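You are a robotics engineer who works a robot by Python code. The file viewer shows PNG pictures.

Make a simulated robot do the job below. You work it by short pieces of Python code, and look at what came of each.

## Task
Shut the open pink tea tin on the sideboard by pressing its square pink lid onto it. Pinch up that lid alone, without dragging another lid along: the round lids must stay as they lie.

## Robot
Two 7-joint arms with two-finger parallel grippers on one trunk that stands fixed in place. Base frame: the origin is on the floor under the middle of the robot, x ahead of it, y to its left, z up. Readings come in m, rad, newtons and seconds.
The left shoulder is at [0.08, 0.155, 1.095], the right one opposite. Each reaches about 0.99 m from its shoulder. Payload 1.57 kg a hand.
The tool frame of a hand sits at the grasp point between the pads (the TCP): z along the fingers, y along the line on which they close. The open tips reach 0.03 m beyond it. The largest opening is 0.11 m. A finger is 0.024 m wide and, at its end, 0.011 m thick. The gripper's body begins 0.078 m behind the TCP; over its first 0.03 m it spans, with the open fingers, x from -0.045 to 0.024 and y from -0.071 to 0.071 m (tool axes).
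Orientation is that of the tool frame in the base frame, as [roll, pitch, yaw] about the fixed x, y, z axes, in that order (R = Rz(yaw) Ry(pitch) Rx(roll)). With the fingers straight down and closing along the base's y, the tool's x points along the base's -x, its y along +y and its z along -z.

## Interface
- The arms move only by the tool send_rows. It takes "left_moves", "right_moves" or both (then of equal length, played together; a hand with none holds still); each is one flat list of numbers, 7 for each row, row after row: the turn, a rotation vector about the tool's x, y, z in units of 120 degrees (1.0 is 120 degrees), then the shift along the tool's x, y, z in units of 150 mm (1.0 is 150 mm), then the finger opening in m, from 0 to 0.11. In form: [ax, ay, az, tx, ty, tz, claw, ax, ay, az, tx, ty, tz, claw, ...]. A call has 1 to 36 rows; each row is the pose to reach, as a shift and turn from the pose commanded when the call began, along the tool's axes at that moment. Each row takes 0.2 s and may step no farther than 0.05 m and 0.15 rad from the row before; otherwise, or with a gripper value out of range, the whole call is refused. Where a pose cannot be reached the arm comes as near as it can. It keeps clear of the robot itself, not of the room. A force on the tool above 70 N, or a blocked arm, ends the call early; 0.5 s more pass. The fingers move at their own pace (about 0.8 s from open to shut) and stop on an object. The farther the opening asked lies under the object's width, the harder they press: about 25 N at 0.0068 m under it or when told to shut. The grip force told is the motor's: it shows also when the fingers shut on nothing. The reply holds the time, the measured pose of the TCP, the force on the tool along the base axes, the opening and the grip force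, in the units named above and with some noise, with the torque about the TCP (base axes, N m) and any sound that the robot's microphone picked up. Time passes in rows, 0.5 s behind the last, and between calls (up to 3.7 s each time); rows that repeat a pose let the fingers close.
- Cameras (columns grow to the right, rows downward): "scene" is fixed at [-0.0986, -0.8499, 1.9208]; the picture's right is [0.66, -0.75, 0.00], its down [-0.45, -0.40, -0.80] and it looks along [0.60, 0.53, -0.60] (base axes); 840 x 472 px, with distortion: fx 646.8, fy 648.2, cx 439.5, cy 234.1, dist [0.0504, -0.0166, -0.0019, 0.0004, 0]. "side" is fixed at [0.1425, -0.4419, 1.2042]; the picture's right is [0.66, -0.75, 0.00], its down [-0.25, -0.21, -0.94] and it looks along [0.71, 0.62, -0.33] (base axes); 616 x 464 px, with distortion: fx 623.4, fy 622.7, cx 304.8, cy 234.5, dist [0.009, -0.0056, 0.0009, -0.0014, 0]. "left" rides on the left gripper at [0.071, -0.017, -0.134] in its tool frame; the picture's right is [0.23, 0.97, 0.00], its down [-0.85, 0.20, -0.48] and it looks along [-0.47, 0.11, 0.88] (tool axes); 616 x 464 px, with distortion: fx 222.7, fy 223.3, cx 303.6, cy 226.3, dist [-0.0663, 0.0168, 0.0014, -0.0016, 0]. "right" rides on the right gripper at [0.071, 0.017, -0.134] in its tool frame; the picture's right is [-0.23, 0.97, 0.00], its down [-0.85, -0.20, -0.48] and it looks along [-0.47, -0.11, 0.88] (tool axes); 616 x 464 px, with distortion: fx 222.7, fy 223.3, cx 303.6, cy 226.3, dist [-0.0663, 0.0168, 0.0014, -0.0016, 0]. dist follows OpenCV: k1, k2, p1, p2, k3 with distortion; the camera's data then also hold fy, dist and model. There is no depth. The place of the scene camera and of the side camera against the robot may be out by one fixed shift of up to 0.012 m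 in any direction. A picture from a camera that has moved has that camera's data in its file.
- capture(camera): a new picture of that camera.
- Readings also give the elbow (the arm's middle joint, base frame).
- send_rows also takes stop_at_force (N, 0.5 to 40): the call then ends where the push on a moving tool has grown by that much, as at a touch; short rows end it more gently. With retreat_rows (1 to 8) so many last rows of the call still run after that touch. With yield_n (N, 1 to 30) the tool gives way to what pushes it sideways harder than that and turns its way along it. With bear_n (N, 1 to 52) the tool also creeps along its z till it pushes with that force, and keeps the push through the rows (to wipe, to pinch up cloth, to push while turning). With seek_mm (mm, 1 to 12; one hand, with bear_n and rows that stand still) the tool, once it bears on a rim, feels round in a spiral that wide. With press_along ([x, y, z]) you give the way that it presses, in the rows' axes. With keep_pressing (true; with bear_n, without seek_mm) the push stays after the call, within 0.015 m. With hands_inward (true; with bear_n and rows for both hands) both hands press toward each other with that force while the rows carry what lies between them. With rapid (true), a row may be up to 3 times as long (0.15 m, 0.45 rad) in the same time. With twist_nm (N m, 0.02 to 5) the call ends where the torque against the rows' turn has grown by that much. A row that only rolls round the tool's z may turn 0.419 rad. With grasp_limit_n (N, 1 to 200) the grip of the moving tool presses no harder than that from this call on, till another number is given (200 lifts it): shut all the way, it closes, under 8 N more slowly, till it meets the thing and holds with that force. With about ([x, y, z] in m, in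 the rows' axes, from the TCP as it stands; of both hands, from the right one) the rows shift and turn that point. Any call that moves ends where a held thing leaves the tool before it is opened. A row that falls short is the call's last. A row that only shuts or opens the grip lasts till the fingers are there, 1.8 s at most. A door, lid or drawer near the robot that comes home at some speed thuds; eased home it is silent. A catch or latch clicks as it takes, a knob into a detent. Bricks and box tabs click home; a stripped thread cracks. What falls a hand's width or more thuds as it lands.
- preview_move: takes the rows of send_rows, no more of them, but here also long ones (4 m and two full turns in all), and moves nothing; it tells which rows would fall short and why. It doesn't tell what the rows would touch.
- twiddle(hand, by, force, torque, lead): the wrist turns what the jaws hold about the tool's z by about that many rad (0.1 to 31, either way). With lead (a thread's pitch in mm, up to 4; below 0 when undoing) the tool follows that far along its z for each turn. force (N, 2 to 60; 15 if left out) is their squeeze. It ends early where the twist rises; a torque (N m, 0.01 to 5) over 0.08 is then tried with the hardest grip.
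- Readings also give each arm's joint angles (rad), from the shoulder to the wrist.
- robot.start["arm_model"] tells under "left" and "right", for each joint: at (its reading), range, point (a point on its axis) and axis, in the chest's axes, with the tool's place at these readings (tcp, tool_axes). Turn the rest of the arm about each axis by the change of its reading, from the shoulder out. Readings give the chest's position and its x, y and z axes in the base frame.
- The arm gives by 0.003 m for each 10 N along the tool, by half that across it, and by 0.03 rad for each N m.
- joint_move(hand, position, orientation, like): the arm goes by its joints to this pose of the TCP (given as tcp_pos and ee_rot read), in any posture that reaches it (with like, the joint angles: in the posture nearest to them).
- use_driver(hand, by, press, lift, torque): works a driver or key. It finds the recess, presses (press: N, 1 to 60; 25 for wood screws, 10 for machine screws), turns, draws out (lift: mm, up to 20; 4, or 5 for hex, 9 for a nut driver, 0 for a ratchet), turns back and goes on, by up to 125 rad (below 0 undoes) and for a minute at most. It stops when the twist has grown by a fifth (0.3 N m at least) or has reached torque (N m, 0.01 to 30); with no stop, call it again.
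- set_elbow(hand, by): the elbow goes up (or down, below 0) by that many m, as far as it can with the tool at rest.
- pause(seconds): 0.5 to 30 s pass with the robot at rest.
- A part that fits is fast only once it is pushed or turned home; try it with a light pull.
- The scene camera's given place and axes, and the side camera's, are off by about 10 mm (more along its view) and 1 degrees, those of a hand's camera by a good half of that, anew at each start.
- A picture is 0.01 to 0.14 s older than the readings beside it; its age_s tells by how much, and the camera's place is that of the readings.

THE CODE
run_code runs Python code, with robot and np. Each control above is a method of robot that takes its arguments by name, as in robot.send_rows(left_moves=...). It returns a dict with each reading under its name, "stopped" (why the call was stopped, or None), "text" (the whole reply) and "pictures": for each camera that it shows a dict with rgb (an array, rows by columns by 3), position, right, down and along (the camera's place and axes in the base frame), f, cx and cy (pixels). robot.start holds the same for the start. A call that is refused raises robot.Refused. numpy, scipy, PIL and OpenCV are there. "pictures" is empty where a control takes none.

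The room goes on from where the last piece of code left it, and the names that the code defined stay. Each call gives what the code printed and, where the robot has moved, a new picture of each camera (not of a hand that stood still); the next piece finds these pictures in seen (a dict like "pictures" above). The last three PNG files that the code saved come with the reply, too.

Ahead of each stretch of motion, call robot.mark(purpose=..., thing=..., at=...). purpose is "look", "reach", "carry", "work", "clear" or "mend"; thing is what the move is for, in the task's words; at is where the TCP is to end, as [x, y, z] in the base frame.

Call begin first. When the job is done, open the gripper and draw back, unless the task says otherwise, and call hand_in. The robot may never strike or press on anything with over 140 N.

Request:
begin()

```text
The code runs in /workdir/runs/start0.
clock: 0.0
left_tcp_pos: [0.5017, 0.2287, 1.1181]
left_ee_rot: [3.142, -0.003, 3.141]
left_ft_force: [0.1, -0.3, 0.8]
left_torque: [-0.03, -0.03, 0.0]
left_width: 0.1099
left_gripper_force: 0.1
left_joint angles: [0.066, 0.122, -0.007, 1.878, -0.175, 1.134, 0.0]
left_elbow: [0.1635, 0.2238, 1.4756]
right_tcp_pos: [0.5619, -0.1918, 1.0626]
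right_ee_rot: [3.142, -0.001, 3.14]
right_ft_force: [0.0, 0.1, 0.6]
right_torque: [0.0, -0.01, -0.04]
right_width: 0.11
right_gripper_force: 0.1
right_joint angles: [-0.101, 0.321, -0.131, 1.789, -0.138, 1.033, 0.049]
right_elbow: [0.2396, -0.2038, 1.452]
chest position: [0.0841, 0.0006, 1.0952]
chest axes: [[1.0, 0.0002, -0.0029], [-0.0002, 1.0, -0.0001], [0.0029, 0.0001, 1.0]]
at 0 s; pictures: scene, right, left, side
```

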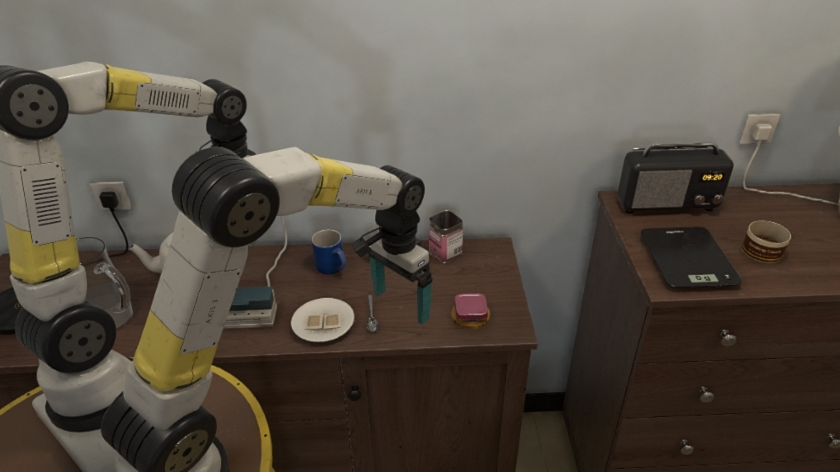

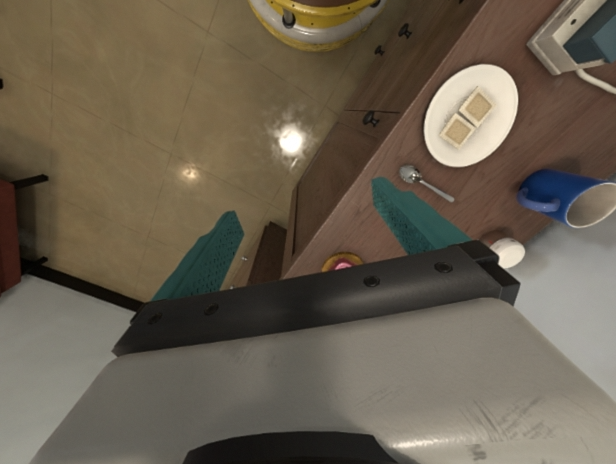

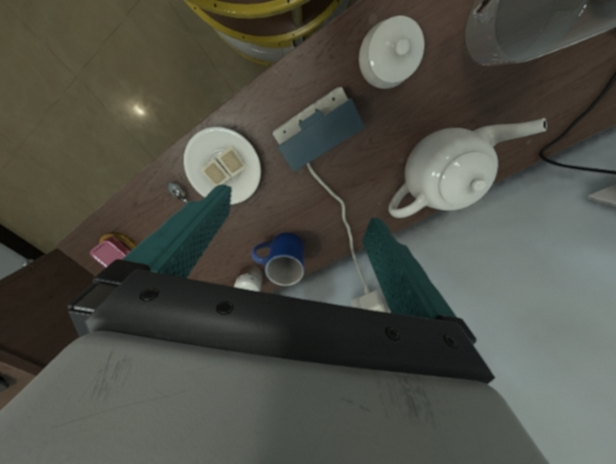

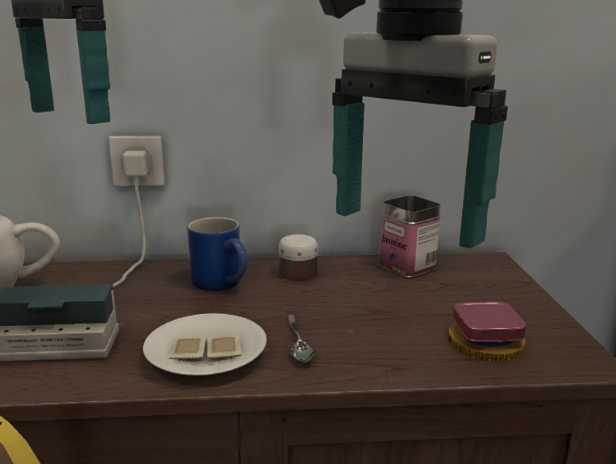

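```python
import cv2, os
from PIL import Image
print(robot.start.keys())
P=robot.start['pictures']
for k,v in P.items():
    print(k,{a:(b if a!='rgb' else b.shape) for a,b in v.items()})
def crop(p,box,s,name):
    im=Image.fromarray(p['rgb'] if isinstance(p,dict) else p).crop(box)
    im=im.resize((im.width*s,im.height*s),Image.BICUBIC); im.save(name)
crop(P['side'],(430,280,550,380),8,'a.png')
crop(P['side'],(360,180,460,290),8,'b.png')
crop(P['scene'],(410,195,520,340),7,'c.png')
print(robot.start['arm_model'])
print(os.listdir('.'))
```

```text
dict_keys(['stopped', 'text', 'clock', 'left_tcp_pos', 'left_ee_rot', 'left_ft_force', 'left_torque', 'left_width', 'left_gripper_force', 'left_joint angles', 'left_elbow', 'right_tcp_pos', 'right_ee_rot', 'right_ft_force', 'right_torque', 'right_width', 'right_gripper_force', 'right_joint angles', 'right_elbow', 'chest position', 'chest axes', 'pictures', 'arm_model'])
scene {'position': array([-0.0986, -0.8499,  1.9208]), 'right': array([ 0.6609, -0.7505,  0.    ]), 'down': array([-0.451 , -0.3971, -0.7994]), 'along': array([ 0.5999,  0.5283, -0.6009]), 'f': 646.8, 'cx': 439.5, 'cy': 234.1, 'fy': 648.2, 'dist': array([ 0.0504, -0.0166, -0.0019,  0.0004,  0.    ]), 'model': 'radial', 'age_s': 0.042, 'rgb': (472, 840, 3)}
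right {'position': array([ 0.4911, -0.1743,  1.1958]), 'right': array([ 2.266e-01,  9.740e-01, -2.000e-04]), 'down': array([ 0.8556, -0.199 ,  0.478 ]), 'along': array([ 0.4655, -0.1085, -0.8783]), 'f': 222.7, 'cx': 303.6, 'cy': 226.3, 'fy': 223.3, 'dist': array([-0.0663,  0.0168,  0.0014, -0.0016,  0.    ]), 'model': 'radial', 'age_s': 0.048, 'rgb': (464, 616, 3)}
left {'position': array([0.4295, 0.2126, 1.2495]), 'right': array([-2.275e-01,  9.738e-01,  3.000e-04]), 'down': array([0.8551, 0.1995, 0.4784]), 'along': array([ 0.4657,  0.109 , -0.8782]), 'f': 222.7, 'cx': 303.6, 'cy': 226.3, 'fy': 223.3, 'dist': array([-0.0663,  0.0168,  0.0014, -0.0016,  0.    ]), 'model': 'radial', 'age_s': 0.038, 'rgb': (464, 616, 3)}
side {'position': array([ 0.1425, -0.4419,  1.2042]), 'right': array([ 0.6561, -0.7547,  0.    ]), 'down': array([-0.2472, -0.2149, -0.9448]), 'along': array([ 0.7131,  0.6199, -0.3275]), 'f': 623.4, 'cx': 304.8, 'cy': 234.5, 'fy': 622.7, 'dist': array([ 0.009 , -0.0056,  0.0009, -0.0014,  0.    ]), 'model': 'radial', 'age_s': 0.016, 'rgb': (464, 616, 3)}
{'left': {'at': [0.06702, 0.122, -0.00663, 1.8778, -0.17506, 1.13394, 0.0], 'range': [[-2.25147, 2.25147], [-1.46608, 2.05949], [-2.56563, 2.56563], [0.03491, 2.56563], [-2.86234, 2.86234], [-2.00713, 2.00713], [-3.00197, 3.00197]], 'point': [[-0.0027, 0.131, -0.1477], [-0.0032, 0.1549, 0.0004], [0.0108, 0.1744, 0.1155], [0.0815, 0.2221, 0.3793], [0.1985, 0.2288, 0.3672], [0.4132, 0.2288, 0.2681], [0.4136, 0.2288, 0.1981]], 'axis': [[-0.0029, 0.1592, 0.9872], [-0.0665, 0.985, -0.159], [-0.1187, -0.1661, -0.9789], [-0.0731, 0.9847, -0.1582], [-0.9081, -0.0001, 0.4188], [-0.0002, 1.0, -0.0001], [-0.0048, 0.0001, 1.0]], 'slides': [False, False, False, False, False, False, False], 'tcp': [0.4144, 0.2288, 0.0251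], 'tool_axes': [[-1.0, -0.0002, -0.0048], [-0.0002, 1.0, -0.0001], [0.0048, -0.0001, -1.0]]}, 'right': {'at': [-0.10175, 0.32201, -0.13003, 1.78826, -0.1384, 1.03271, 0.04887], 'range': [[-2.25147, 2.25147], [-1.46608, 2.05949], [-2.56563, 2.56563], [0.03491, 2.56563], [-2.86234, 2.86234], [-2.00713, 2.00713], [-3.00197, 3.00197]], 'point': [[-0.0027, -0.1312, -0.1477], [-0.0032, -0.1551, 0.0003], [0.0336, -0.1692, 0.1112], [0.1558, -0.2013, 0.3579], [0.2712, -0.201, 0.3342], [0.4746, -0.1909, 0.214], [0.475, -0.1909, 0.144]], 'axis': [[0.0029, 0.1594, -0.9872], [-0.102, 0.9821, 0.1583], [0.3121, -0.1195, 0.9425], [0.0213, 0.9927, 0.1188], [0.8601, 0.0423, -0.5083], [-0.0492, 0.9988, -0.0001], [0.0049, 0.0002, -1.0]], 'slides': [False, False, False, False, False, False, False], 'tcp': [0.4758, -0.1909, -0.029], 'tool_axes': [[-1.0, -0.0003, -0.0049], [-0.0003, 1.0, 0.0002], [0.0049, 0.0002, -1.0]]}}
['now.json', '.link', '.new', 'a.png', '.mark', 'c.png', '.shown', 'printed.txt', 'pics', 'b.png']
at 0 s; pictures: a.png, b.png, c.png
```

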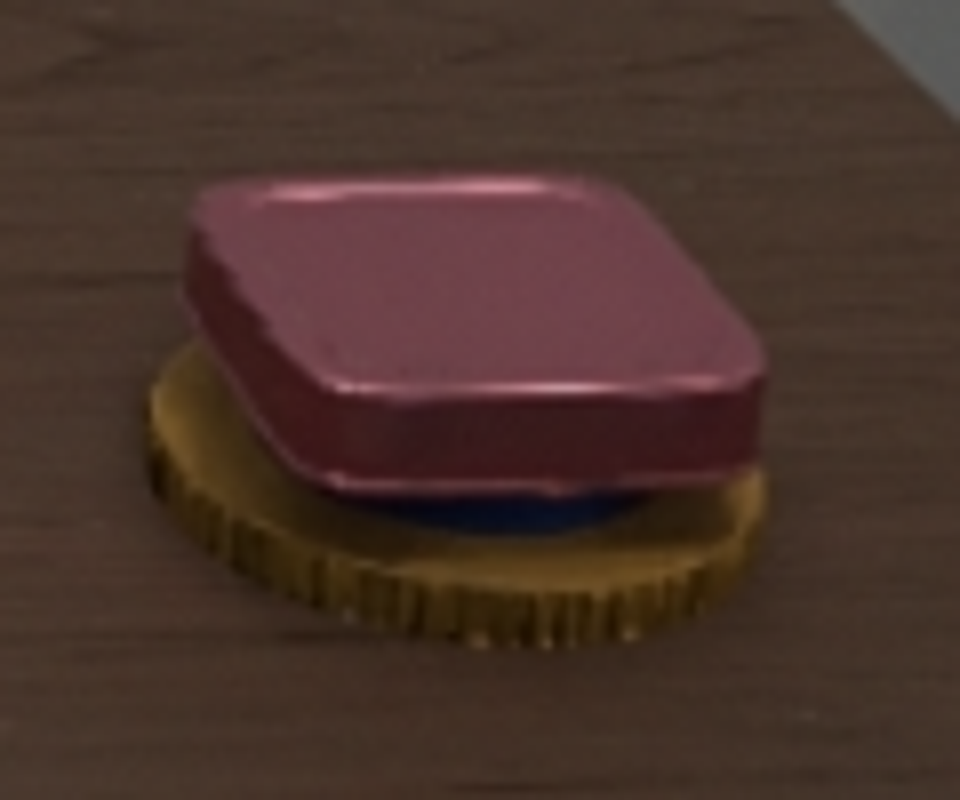

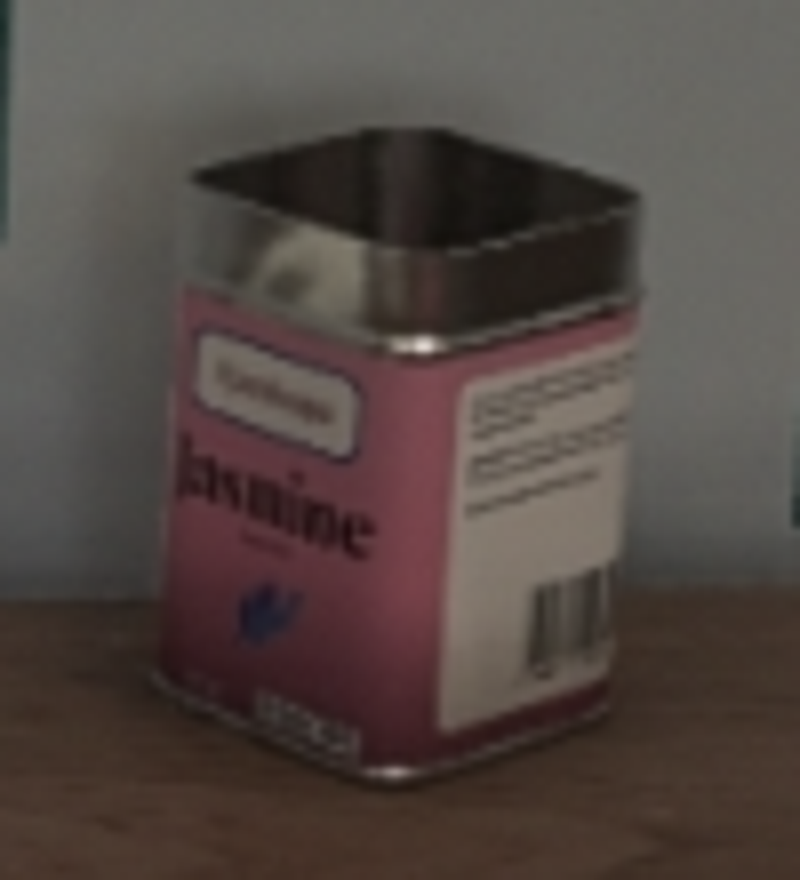

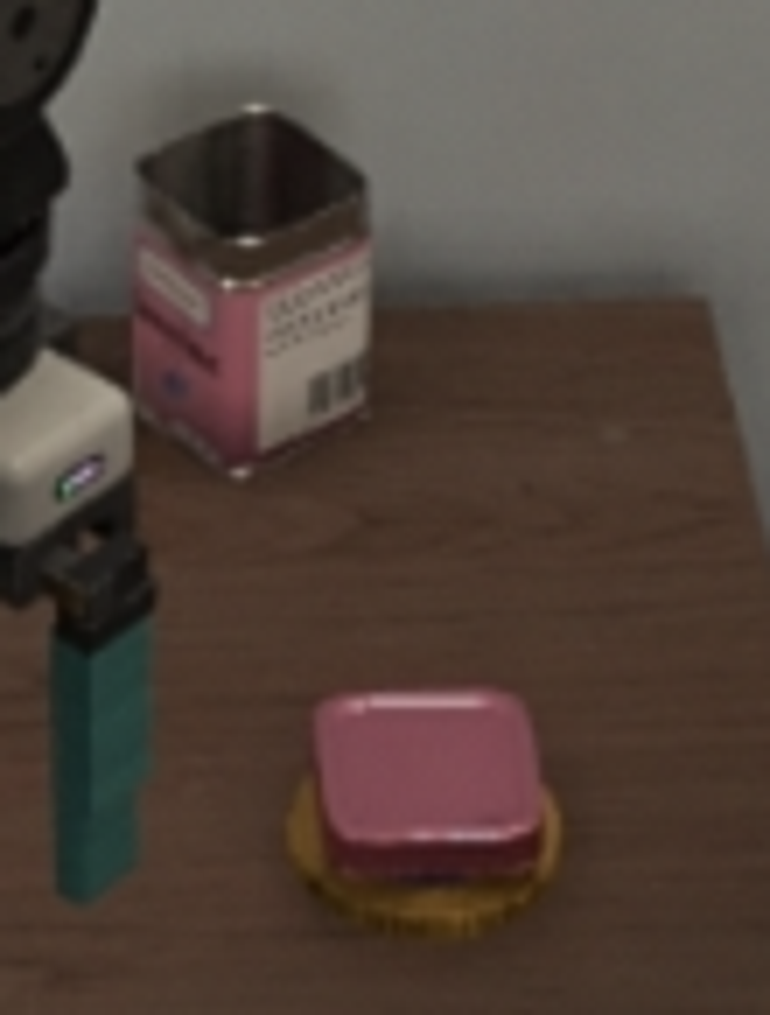

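```python
from scipy.spatial.transform import Rotation as Rot
from scipy.optimize import least_squares
np.set_printoptions(precision=4,suppress=True)
def Kof(p): return np.array([[p['f'],0,p['cx']],[0,p['fy'],p['cy']],[0,0,1.]])
def Rof(p):
    R=np.array([p['right'],p['down'],p['along']]).T
    u,s,vt=np.linalg.svd(R); return u@vt
def ray(p,uv):
    x=cv2.undistortPointsIter(np.array(uv,float).reshape(-1,1,2),Kof(p),np.array(p['dist'],float),None,None,(3,100,1e-9)).reshape(2)
    d=Rof(p)@np.array([x[0],x[1],1]); return np.array(p['position']),d/np.linalg.norm(d)
def proj(p,X):
    X=np.atleast_2d(X); Xc=(X-np.array(p['position']))@Rof(p)
    uv,_=cv2.projectPoints(Xc.reshape(-1,1,3),np.zeros(3),np.zeros(3),Kof(p),np.array(p['dist'],float))
    return uv.reshape(-1,2)
def tri(obs):
    A=np.zeros((3,3));b=np.zeros(3)
    for p,uv in obs:
        o,d=ray(p,uv);M=np.eye(3)-np.outer(d,d);A+=M;b+=M@o
    X=np.linalg.solve(A,b)
    return X,[ (proj(p,X)[0]-uv).round(1) for p,uv in obs]
def onz(p,uv,z):
    o,d=ray(p,uv);return o+d*(z-o[2])/d[2]
def c2(box,s,x,y): return np.array([box[0]+(x+.5)/s-.5,box[1]+(y+.5)/s-.5])
A=((430,280),8);B=((360,180),8);C=((410,195),7)
print('lid top',tri([(P['side'],c2(*A,478,283)),(P['scene'],c2(*C,428,765))]))
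print('tin top',tri([(P['side'],c2(*B,412,187)),(P['scene'],c2(*C,252,174))]))
print('tin front foot',tri([(P['side'],c2(*B,392,775)),(P['scene'],c2(*C,238,472))]))
print('corner',tri([(P['side'],(505,253)),(P['scene'],c2(*C,708,298))]))
for k in ['side','scene']:
  for h in ['left','right']:
    t=np.array(robot.start[h+'_tcp_pos'])
    print(k,h,proj(P[k],[t+[0,.0605,-.03],t+[0,-.0605,-.03]]))
crop(P['side'],(320,60,520,260),5,'a.png')
crop(P['scene'],(340,210,460,330),8,'b.png')
crop(P['left'],(60,120,300,320),4,'c.png')
```

```text
lid top (array([ 0.7914, -0.1664,  0.8719]), [array([-1.6, -1.2]), array([0.7, 0.6])])
tin top (array([0.94  , 0.0397, 0.9387]), [array([-2. , -0.9]), array([1.1, 0.6])])
tin front foot (array([0.8977, 0.0104, 0.8381]), [array([-1.4, -0.8]), array([0.8, 0.5])])
corner (array([ 1.1131, -0.0484,  0.828 ]), [array([-0.3, -0.2]), array([0.2, 0.1])])
side left [[ 40.2869 120.857 ]
 [ 95.8976 132.3409]]
side right [[351.1607 225.0972]
 [478.8624 257.8885]]
scene left [[235.9095 208.3977]
 [269.0601 229.6522]]
scene right [[388.727  296.8485]
 [433.2915 325.0858]]
at 0 s; pictures: a.png, b.png, c.png
```

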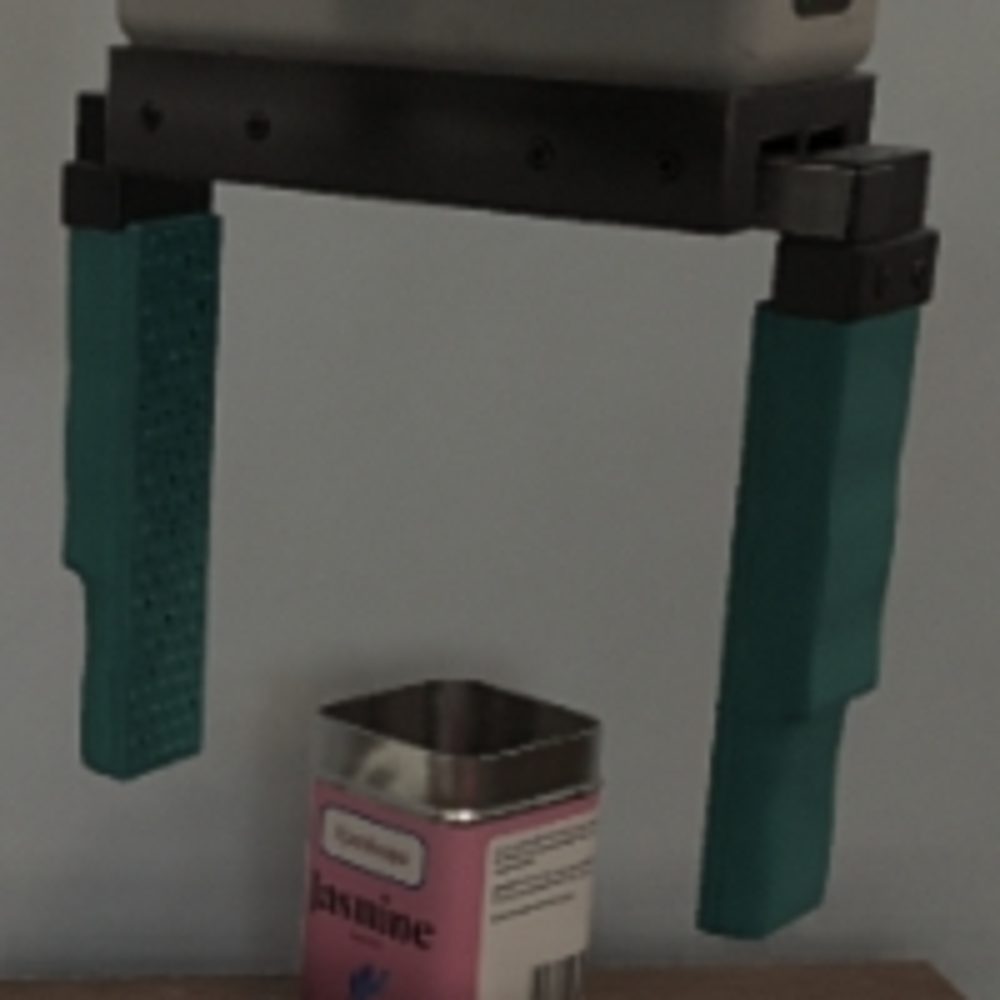

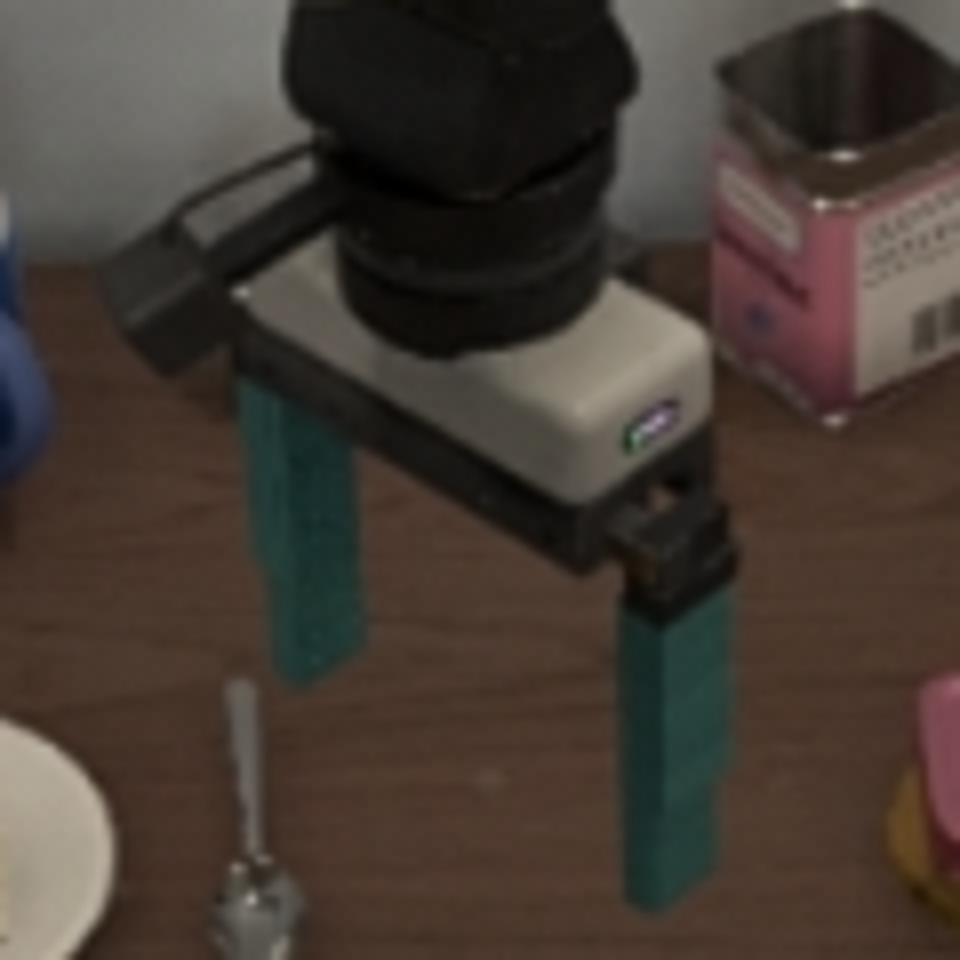

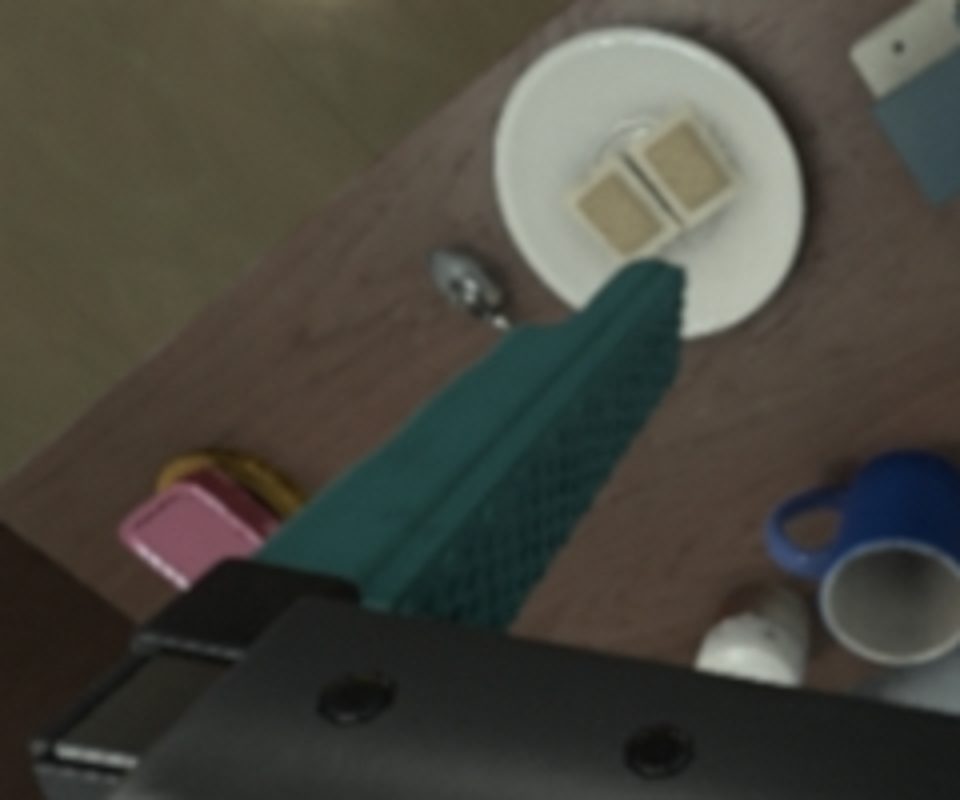

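```python
def Rtool(yaw,tilt):
    R0=np.array([[-1,0,0],[0,1,0],[0,0,-1.]])
    return Rot.from_euler('z',yaw,degrees=True).as_matrix()@Rot.from_euler('y',-tilt,degrees=True).as_matrix()@R0
def pose(r,h): return np.array(r[h+'_tcp_pos']),Rot.from_euler('xyz',r[h+'_ee_rot']).as_matrix()
def row(p0,R0,p,R,w):
    return list(Rot.from_matrix(R0.T@R).as_rotvec()/np.radians(120))+list(R0.T@(np.array(p)-p0)/0.15)+[w]
# rough yaw
for k,X,pts,z in [('side',A,[(250,180),(590,178),(340,392),(740,385)],0.872),('scene',C,[(345,697),(500,692),(365,838),(520,832)],0.872)]:
    q=[onz(P[k],c2(*X,*u),z) for u in pts]; print(k,q,[np.degrees(np.arctan2(*(q[i+1]-q[i])[1::-1])) for i in (0,2)])
for k,X,pts,z in [('side',B,[(195,183),(370,243),(460,247),(635,203)],0.939),('scene',C,[(145,180),(220,235),(275,236),(358,195)],0.939)]:
    q=[onz(P[k],c2(*X,*u),z) for u in pts]; print(k,q,[np.degrees(np.arctan2(*(q[i+1]-q[i])[1::-1])) for i in (0,2)])
for h in ['left','right']:
    p0,R0=pose(robot.start,h)
    for tilt in [0,20,30,40,50]:
        r=robot.preview_move(**{h+'_moves':row(p0,R0,[0.93,0.04,0.97],Rtool(-8,tilt),0.07)})
        print(h,tilt,r['text'])
```

```text
side [array([ 0.7996, -0.1269,  0.872 ]), array([ 0.8349, -0.1663,  0.872 ]), array([ 0.7444, -0.1699,  0.872 ]), array([ 0.7837, -0.2118,  0.872 ])] [np.float64(-48.124453411175054), np.float64(-46.785781431958924)]
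scene [array([ 0.7994, -0.121 ,  0.872 ]), array([ 0.8366, -0.1593,  0.872 ]), array([ 0.7509, -0.1703,  0.872 ]), array([ 0.7871, -0.207 ,  0.872 ])] [np.float64(-45.878686904118155), np.float64(-45.4367577957641)]
side [array([0.912, 0.067, 0.939]), array([0.9002, 0.0205, 0.939 ]), array([0.9089, 0.0067, 0.939 ]), array([ 0.9552, -0.0031,  0.939 ])] [np.float64(-104.26790429860624), np.float64(-11.959557997505717)]
scene [array([0.9105, 0.0707, 0.939 ]), array([0.9031, 0.0271, 0.939 ]), array([0.9159, 0.0116, 0.939 ]), array([0.9555, 0.0052, 0.939 ])] [np.float64(-99.64732813753292), np.float64(-9.208725621201495)]
left 0 left hand would fall short: row 1 (row 1: the arm is stretched; short by 0.142 m and 0.052 rad; no clear posture reaches the last pose from here)
left 20 left hand would fall short: row 1 (row 1: the arm is stretched; short by 0.05 m and 0.035 rad; no clear posture reaches the last pose from here; it does with the tool turned by [-0.07, -0.524, 0.0] rad about the base axes)
left 30 every row is in reach
left 40 every row is in reach
left 50 every row is in reach
right 0 right hand would fall short: row 1 (row 1: the arm is stretched; short by 0.157 m and 0.052 rad; no clear posture reaches the last pose from here)
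right 20 right hand would fall short: row 1 (row 1: the arm is stretched; short by 0.078 m and 0.052 rad; no clear posture reaches the last pose from here)
right 30 right hand would fall short: row 1 (row 1: the arm is stretched; short by 0.026 m and 0.035 rad; no clear posture reaches the last pose from here; it does with the tool turned by [0.262, -0.419, 0.192] rad about the base axes)
right 40 every row is in reach
right 50 every row is in reach
at 0 s; pictures: scene, side
```

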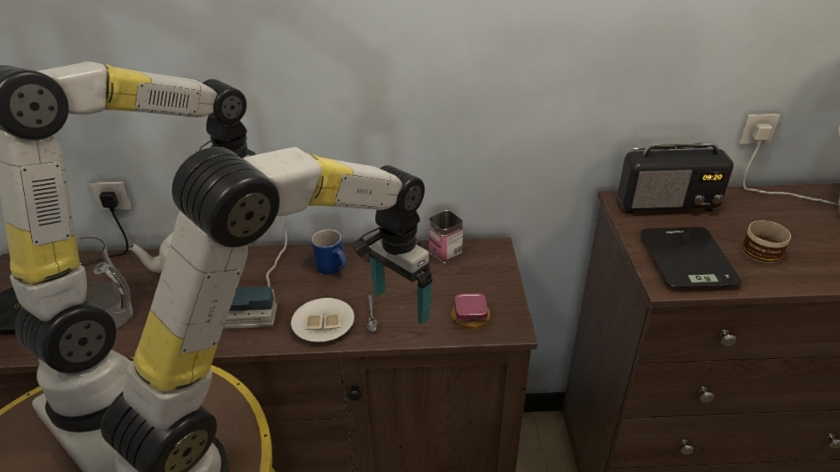

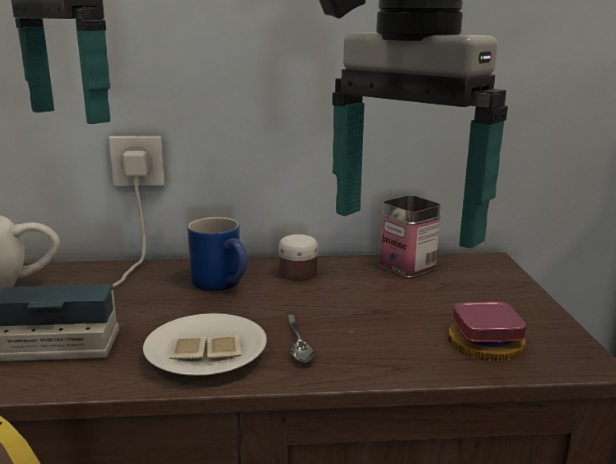

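```python
def cap(cam,n=6):
    ps=[robot.capture(camera=cam) for _ in range(n)]
    pp=[r['pictures'][cam] for r in ps]
    p=dict(pp[-1]); p['rgbf']=np.mean([q['rgb'].astype(float) for q in pp],0); p['rgb']=p['rgbf'].round().astype(np.uint8)
    for k in ['position','right','down','along']: p[k]=np.mean([q[k] for q in pp],0)
    return p,ps
S0={}
for c in ['side','scene','left','right']:
    S0[c],ps=cap(c,8)
print(ps[-1]['text']); print(ps[-1].keys())
def crop(p,box,s,name,g=0.7,pts=None,lines=None):
    a=p['rgbf'] if 'rgbf' in p else p['rgb'].astype(float)
    a=a[box[1]:box[3],box[0]:box[2]]
    a=cv2.resize(a,None,fx=s,fy=s,interpolation=cv2.INTER_CUBIC)
    a=(255*(np.clip(a,0,255)/255)**g).astype(np.uint8).copy()
    f=lambda u:((np.array(u)-box[:2]+.5)*s-.5)
    if pts is not None:
        for u in pts: cv2.circle(a,tuple(int(round(v)) for v in f(u)),2,(255,255,0),-1)
    if lines is not None:
        for L in lines: cv2.polylines(a,[(f(L)*16).round().astype(np.int32)],False,(0,255,0),1,cv2.LINE_AA,4)
    Image.fromarray(a).save(name)
crop(S0['side'],(0,200,340,400),4,'a.png')
crop(S0['left'],(150,70,400,300),5,'b.png')
crop(S0['right'],(380,0,616,280),4,'c.png')
```

```text
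taken
dict_keys(['stopped', 'text', 'taken', 'pictures'])
at 0 s; pictures: a.png, b.png, c.png
```

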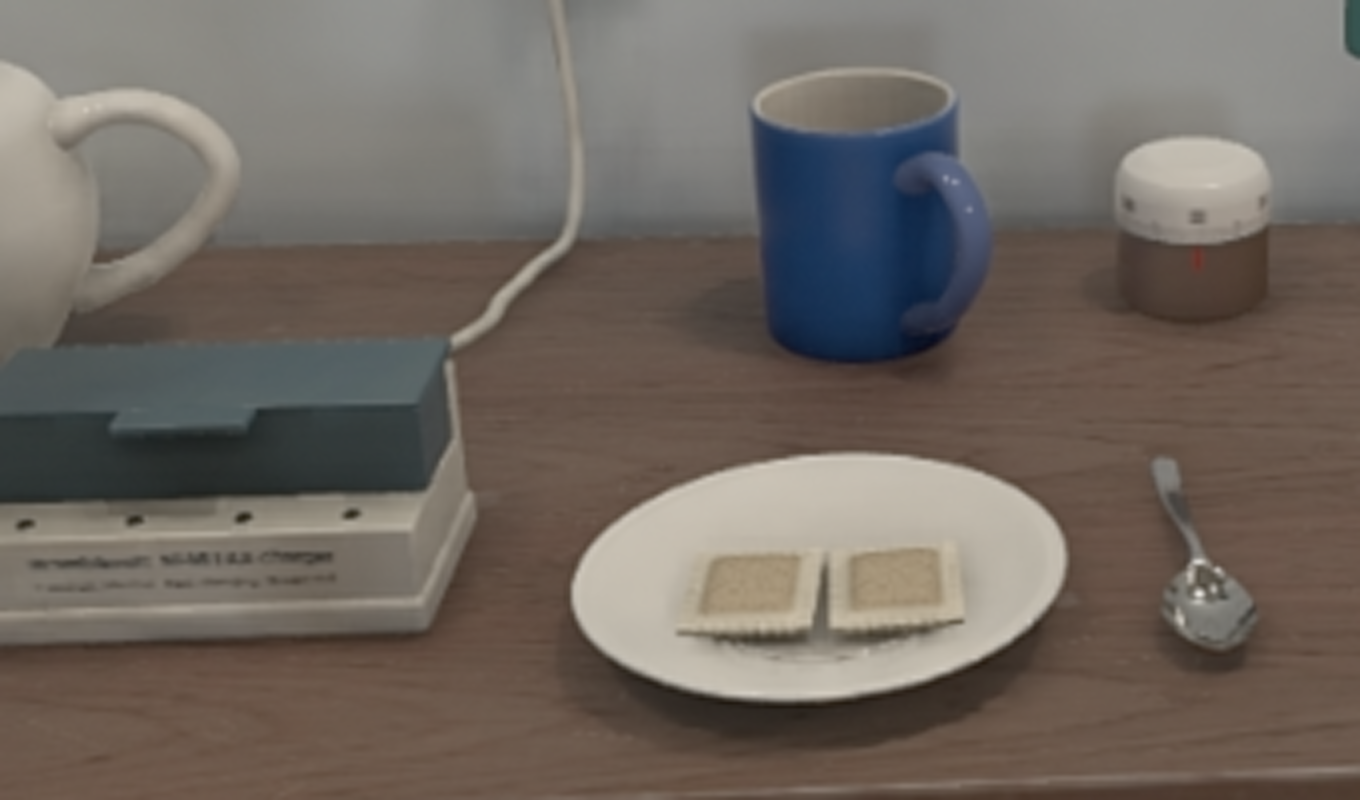

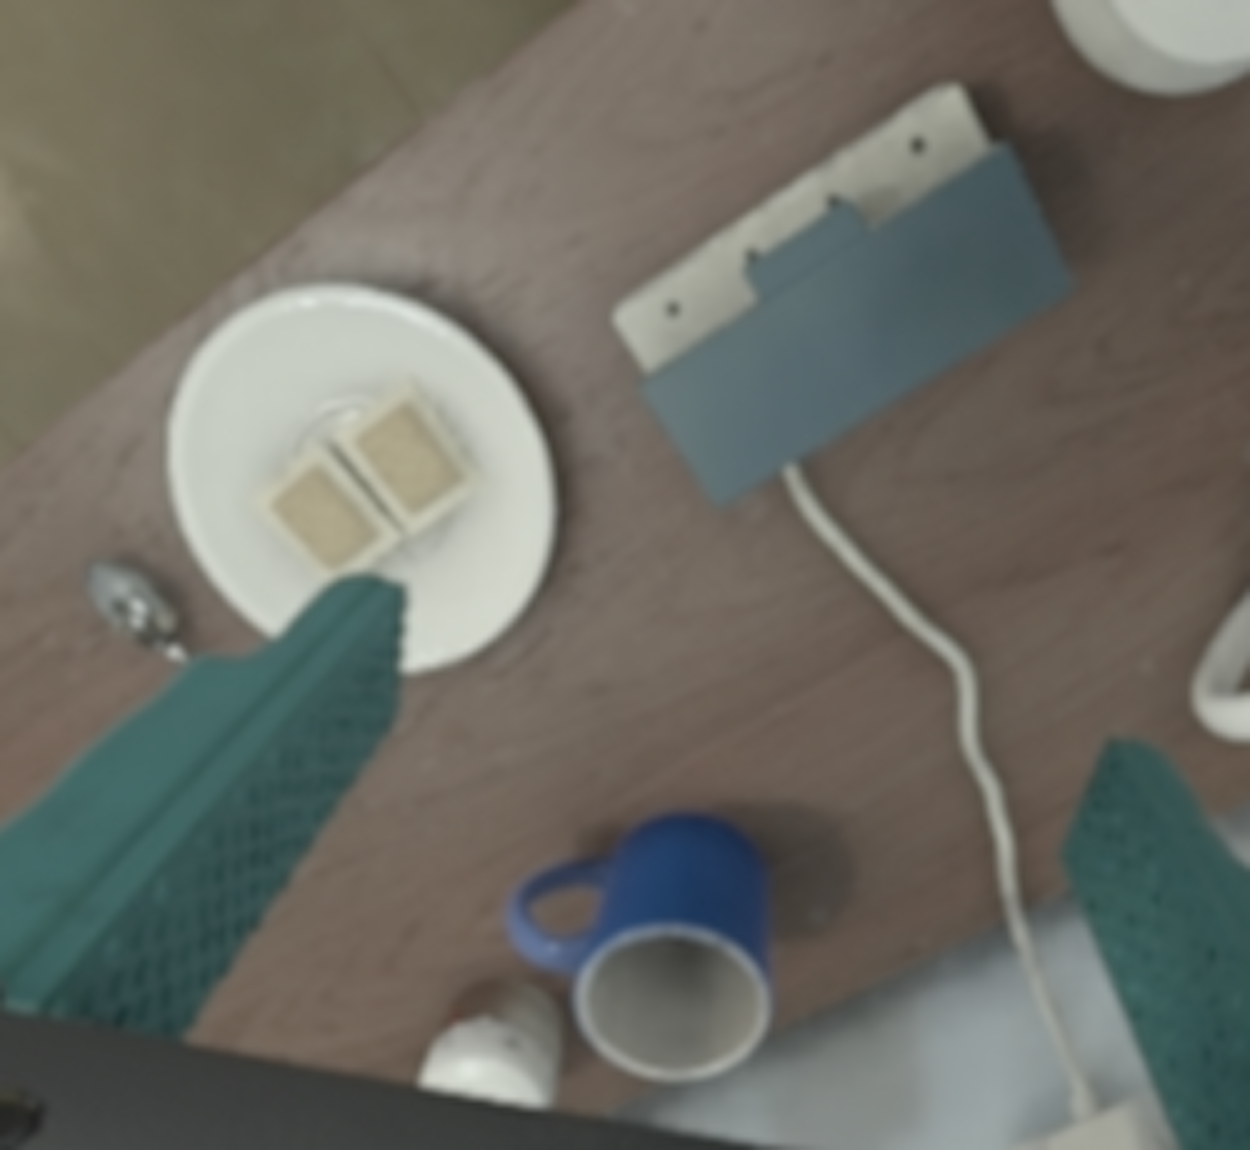

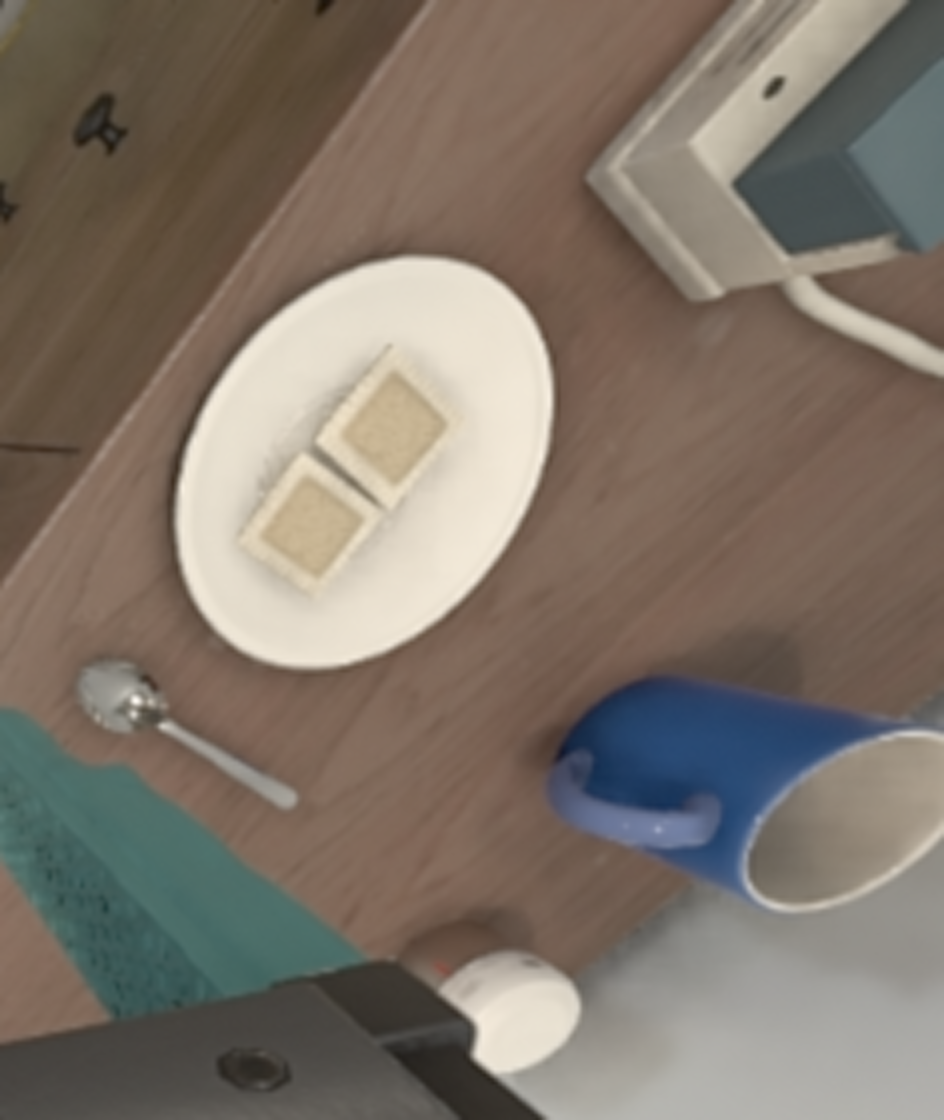

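```python
crop(S0['scene'],(215,200,555,370),4,'a.png')
crop(S0['side'],(0,0,140,140),7,'b.png')
crop(S0['side'],(325,170,505,260),8,'c.png')
```

```text
at 0 s; pictures: a.png, b.png, c.png
```

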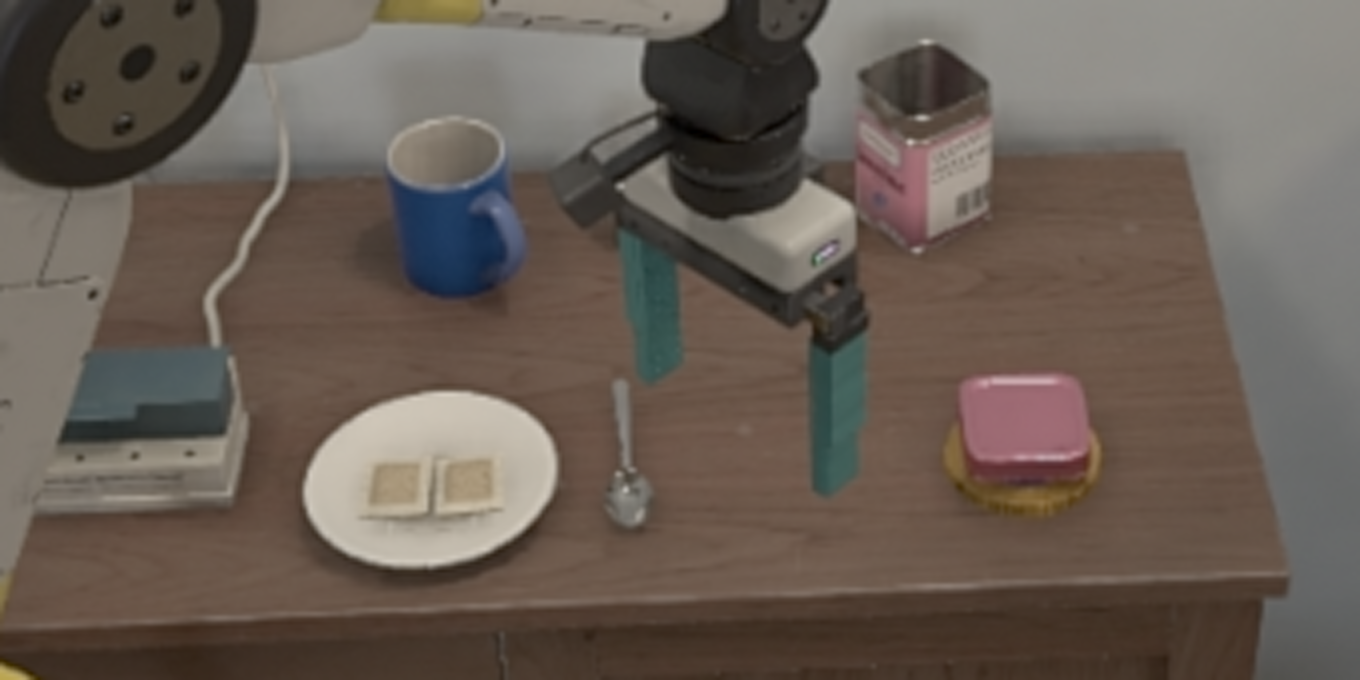

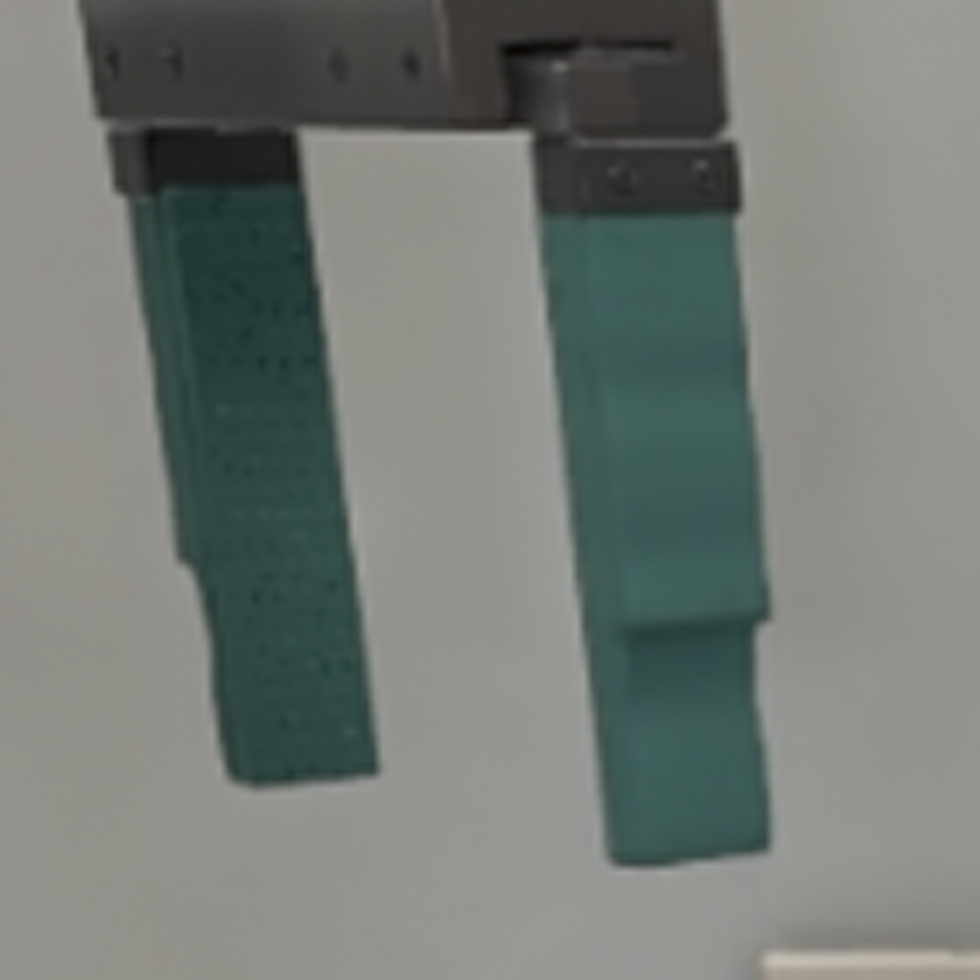

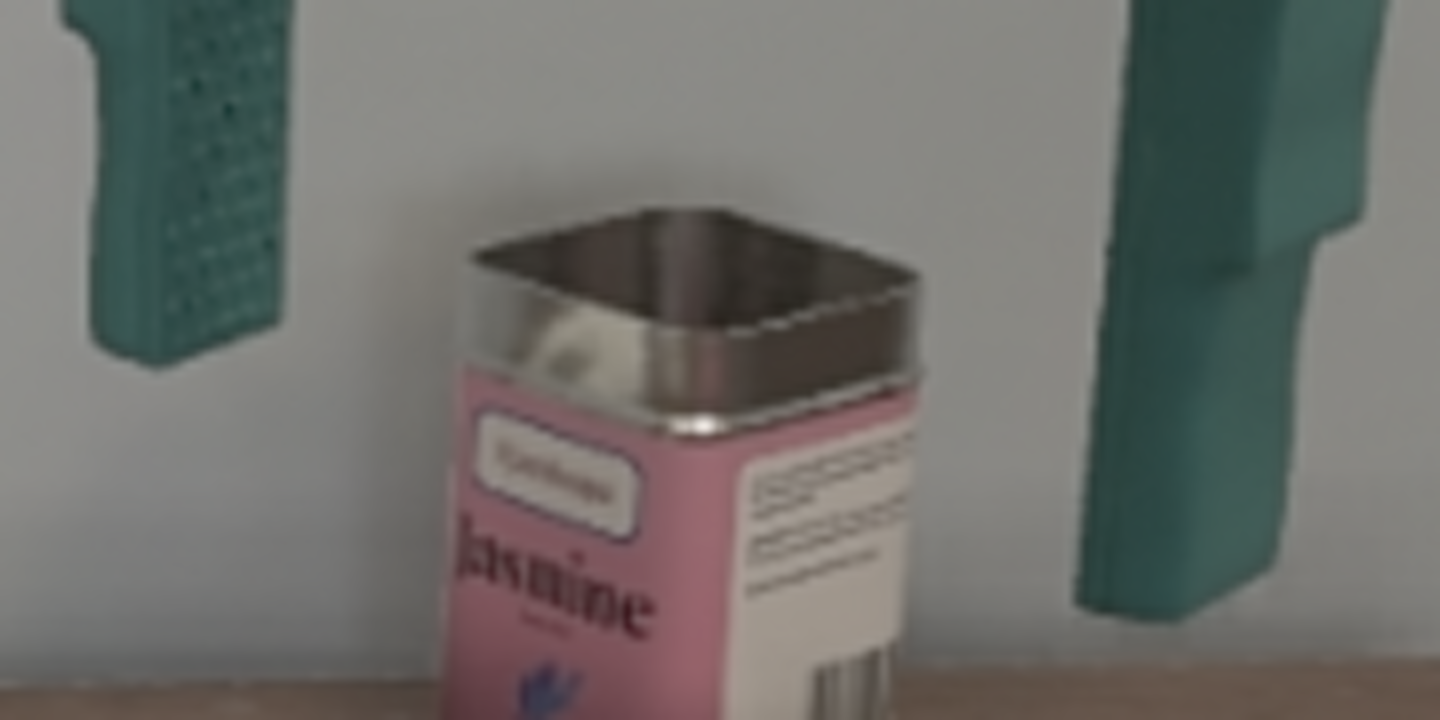

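```python
crop(S0['left'],(130,170,480,360),4,'a.png')
crop(S0['right'],(130,160,480,340),4,'b.png')
crop(S0['side'],(325,60,515,130),7,'c.png',g=0.5)
```

```text
at 0 s; pictures: a.png, b.png, c.png
```

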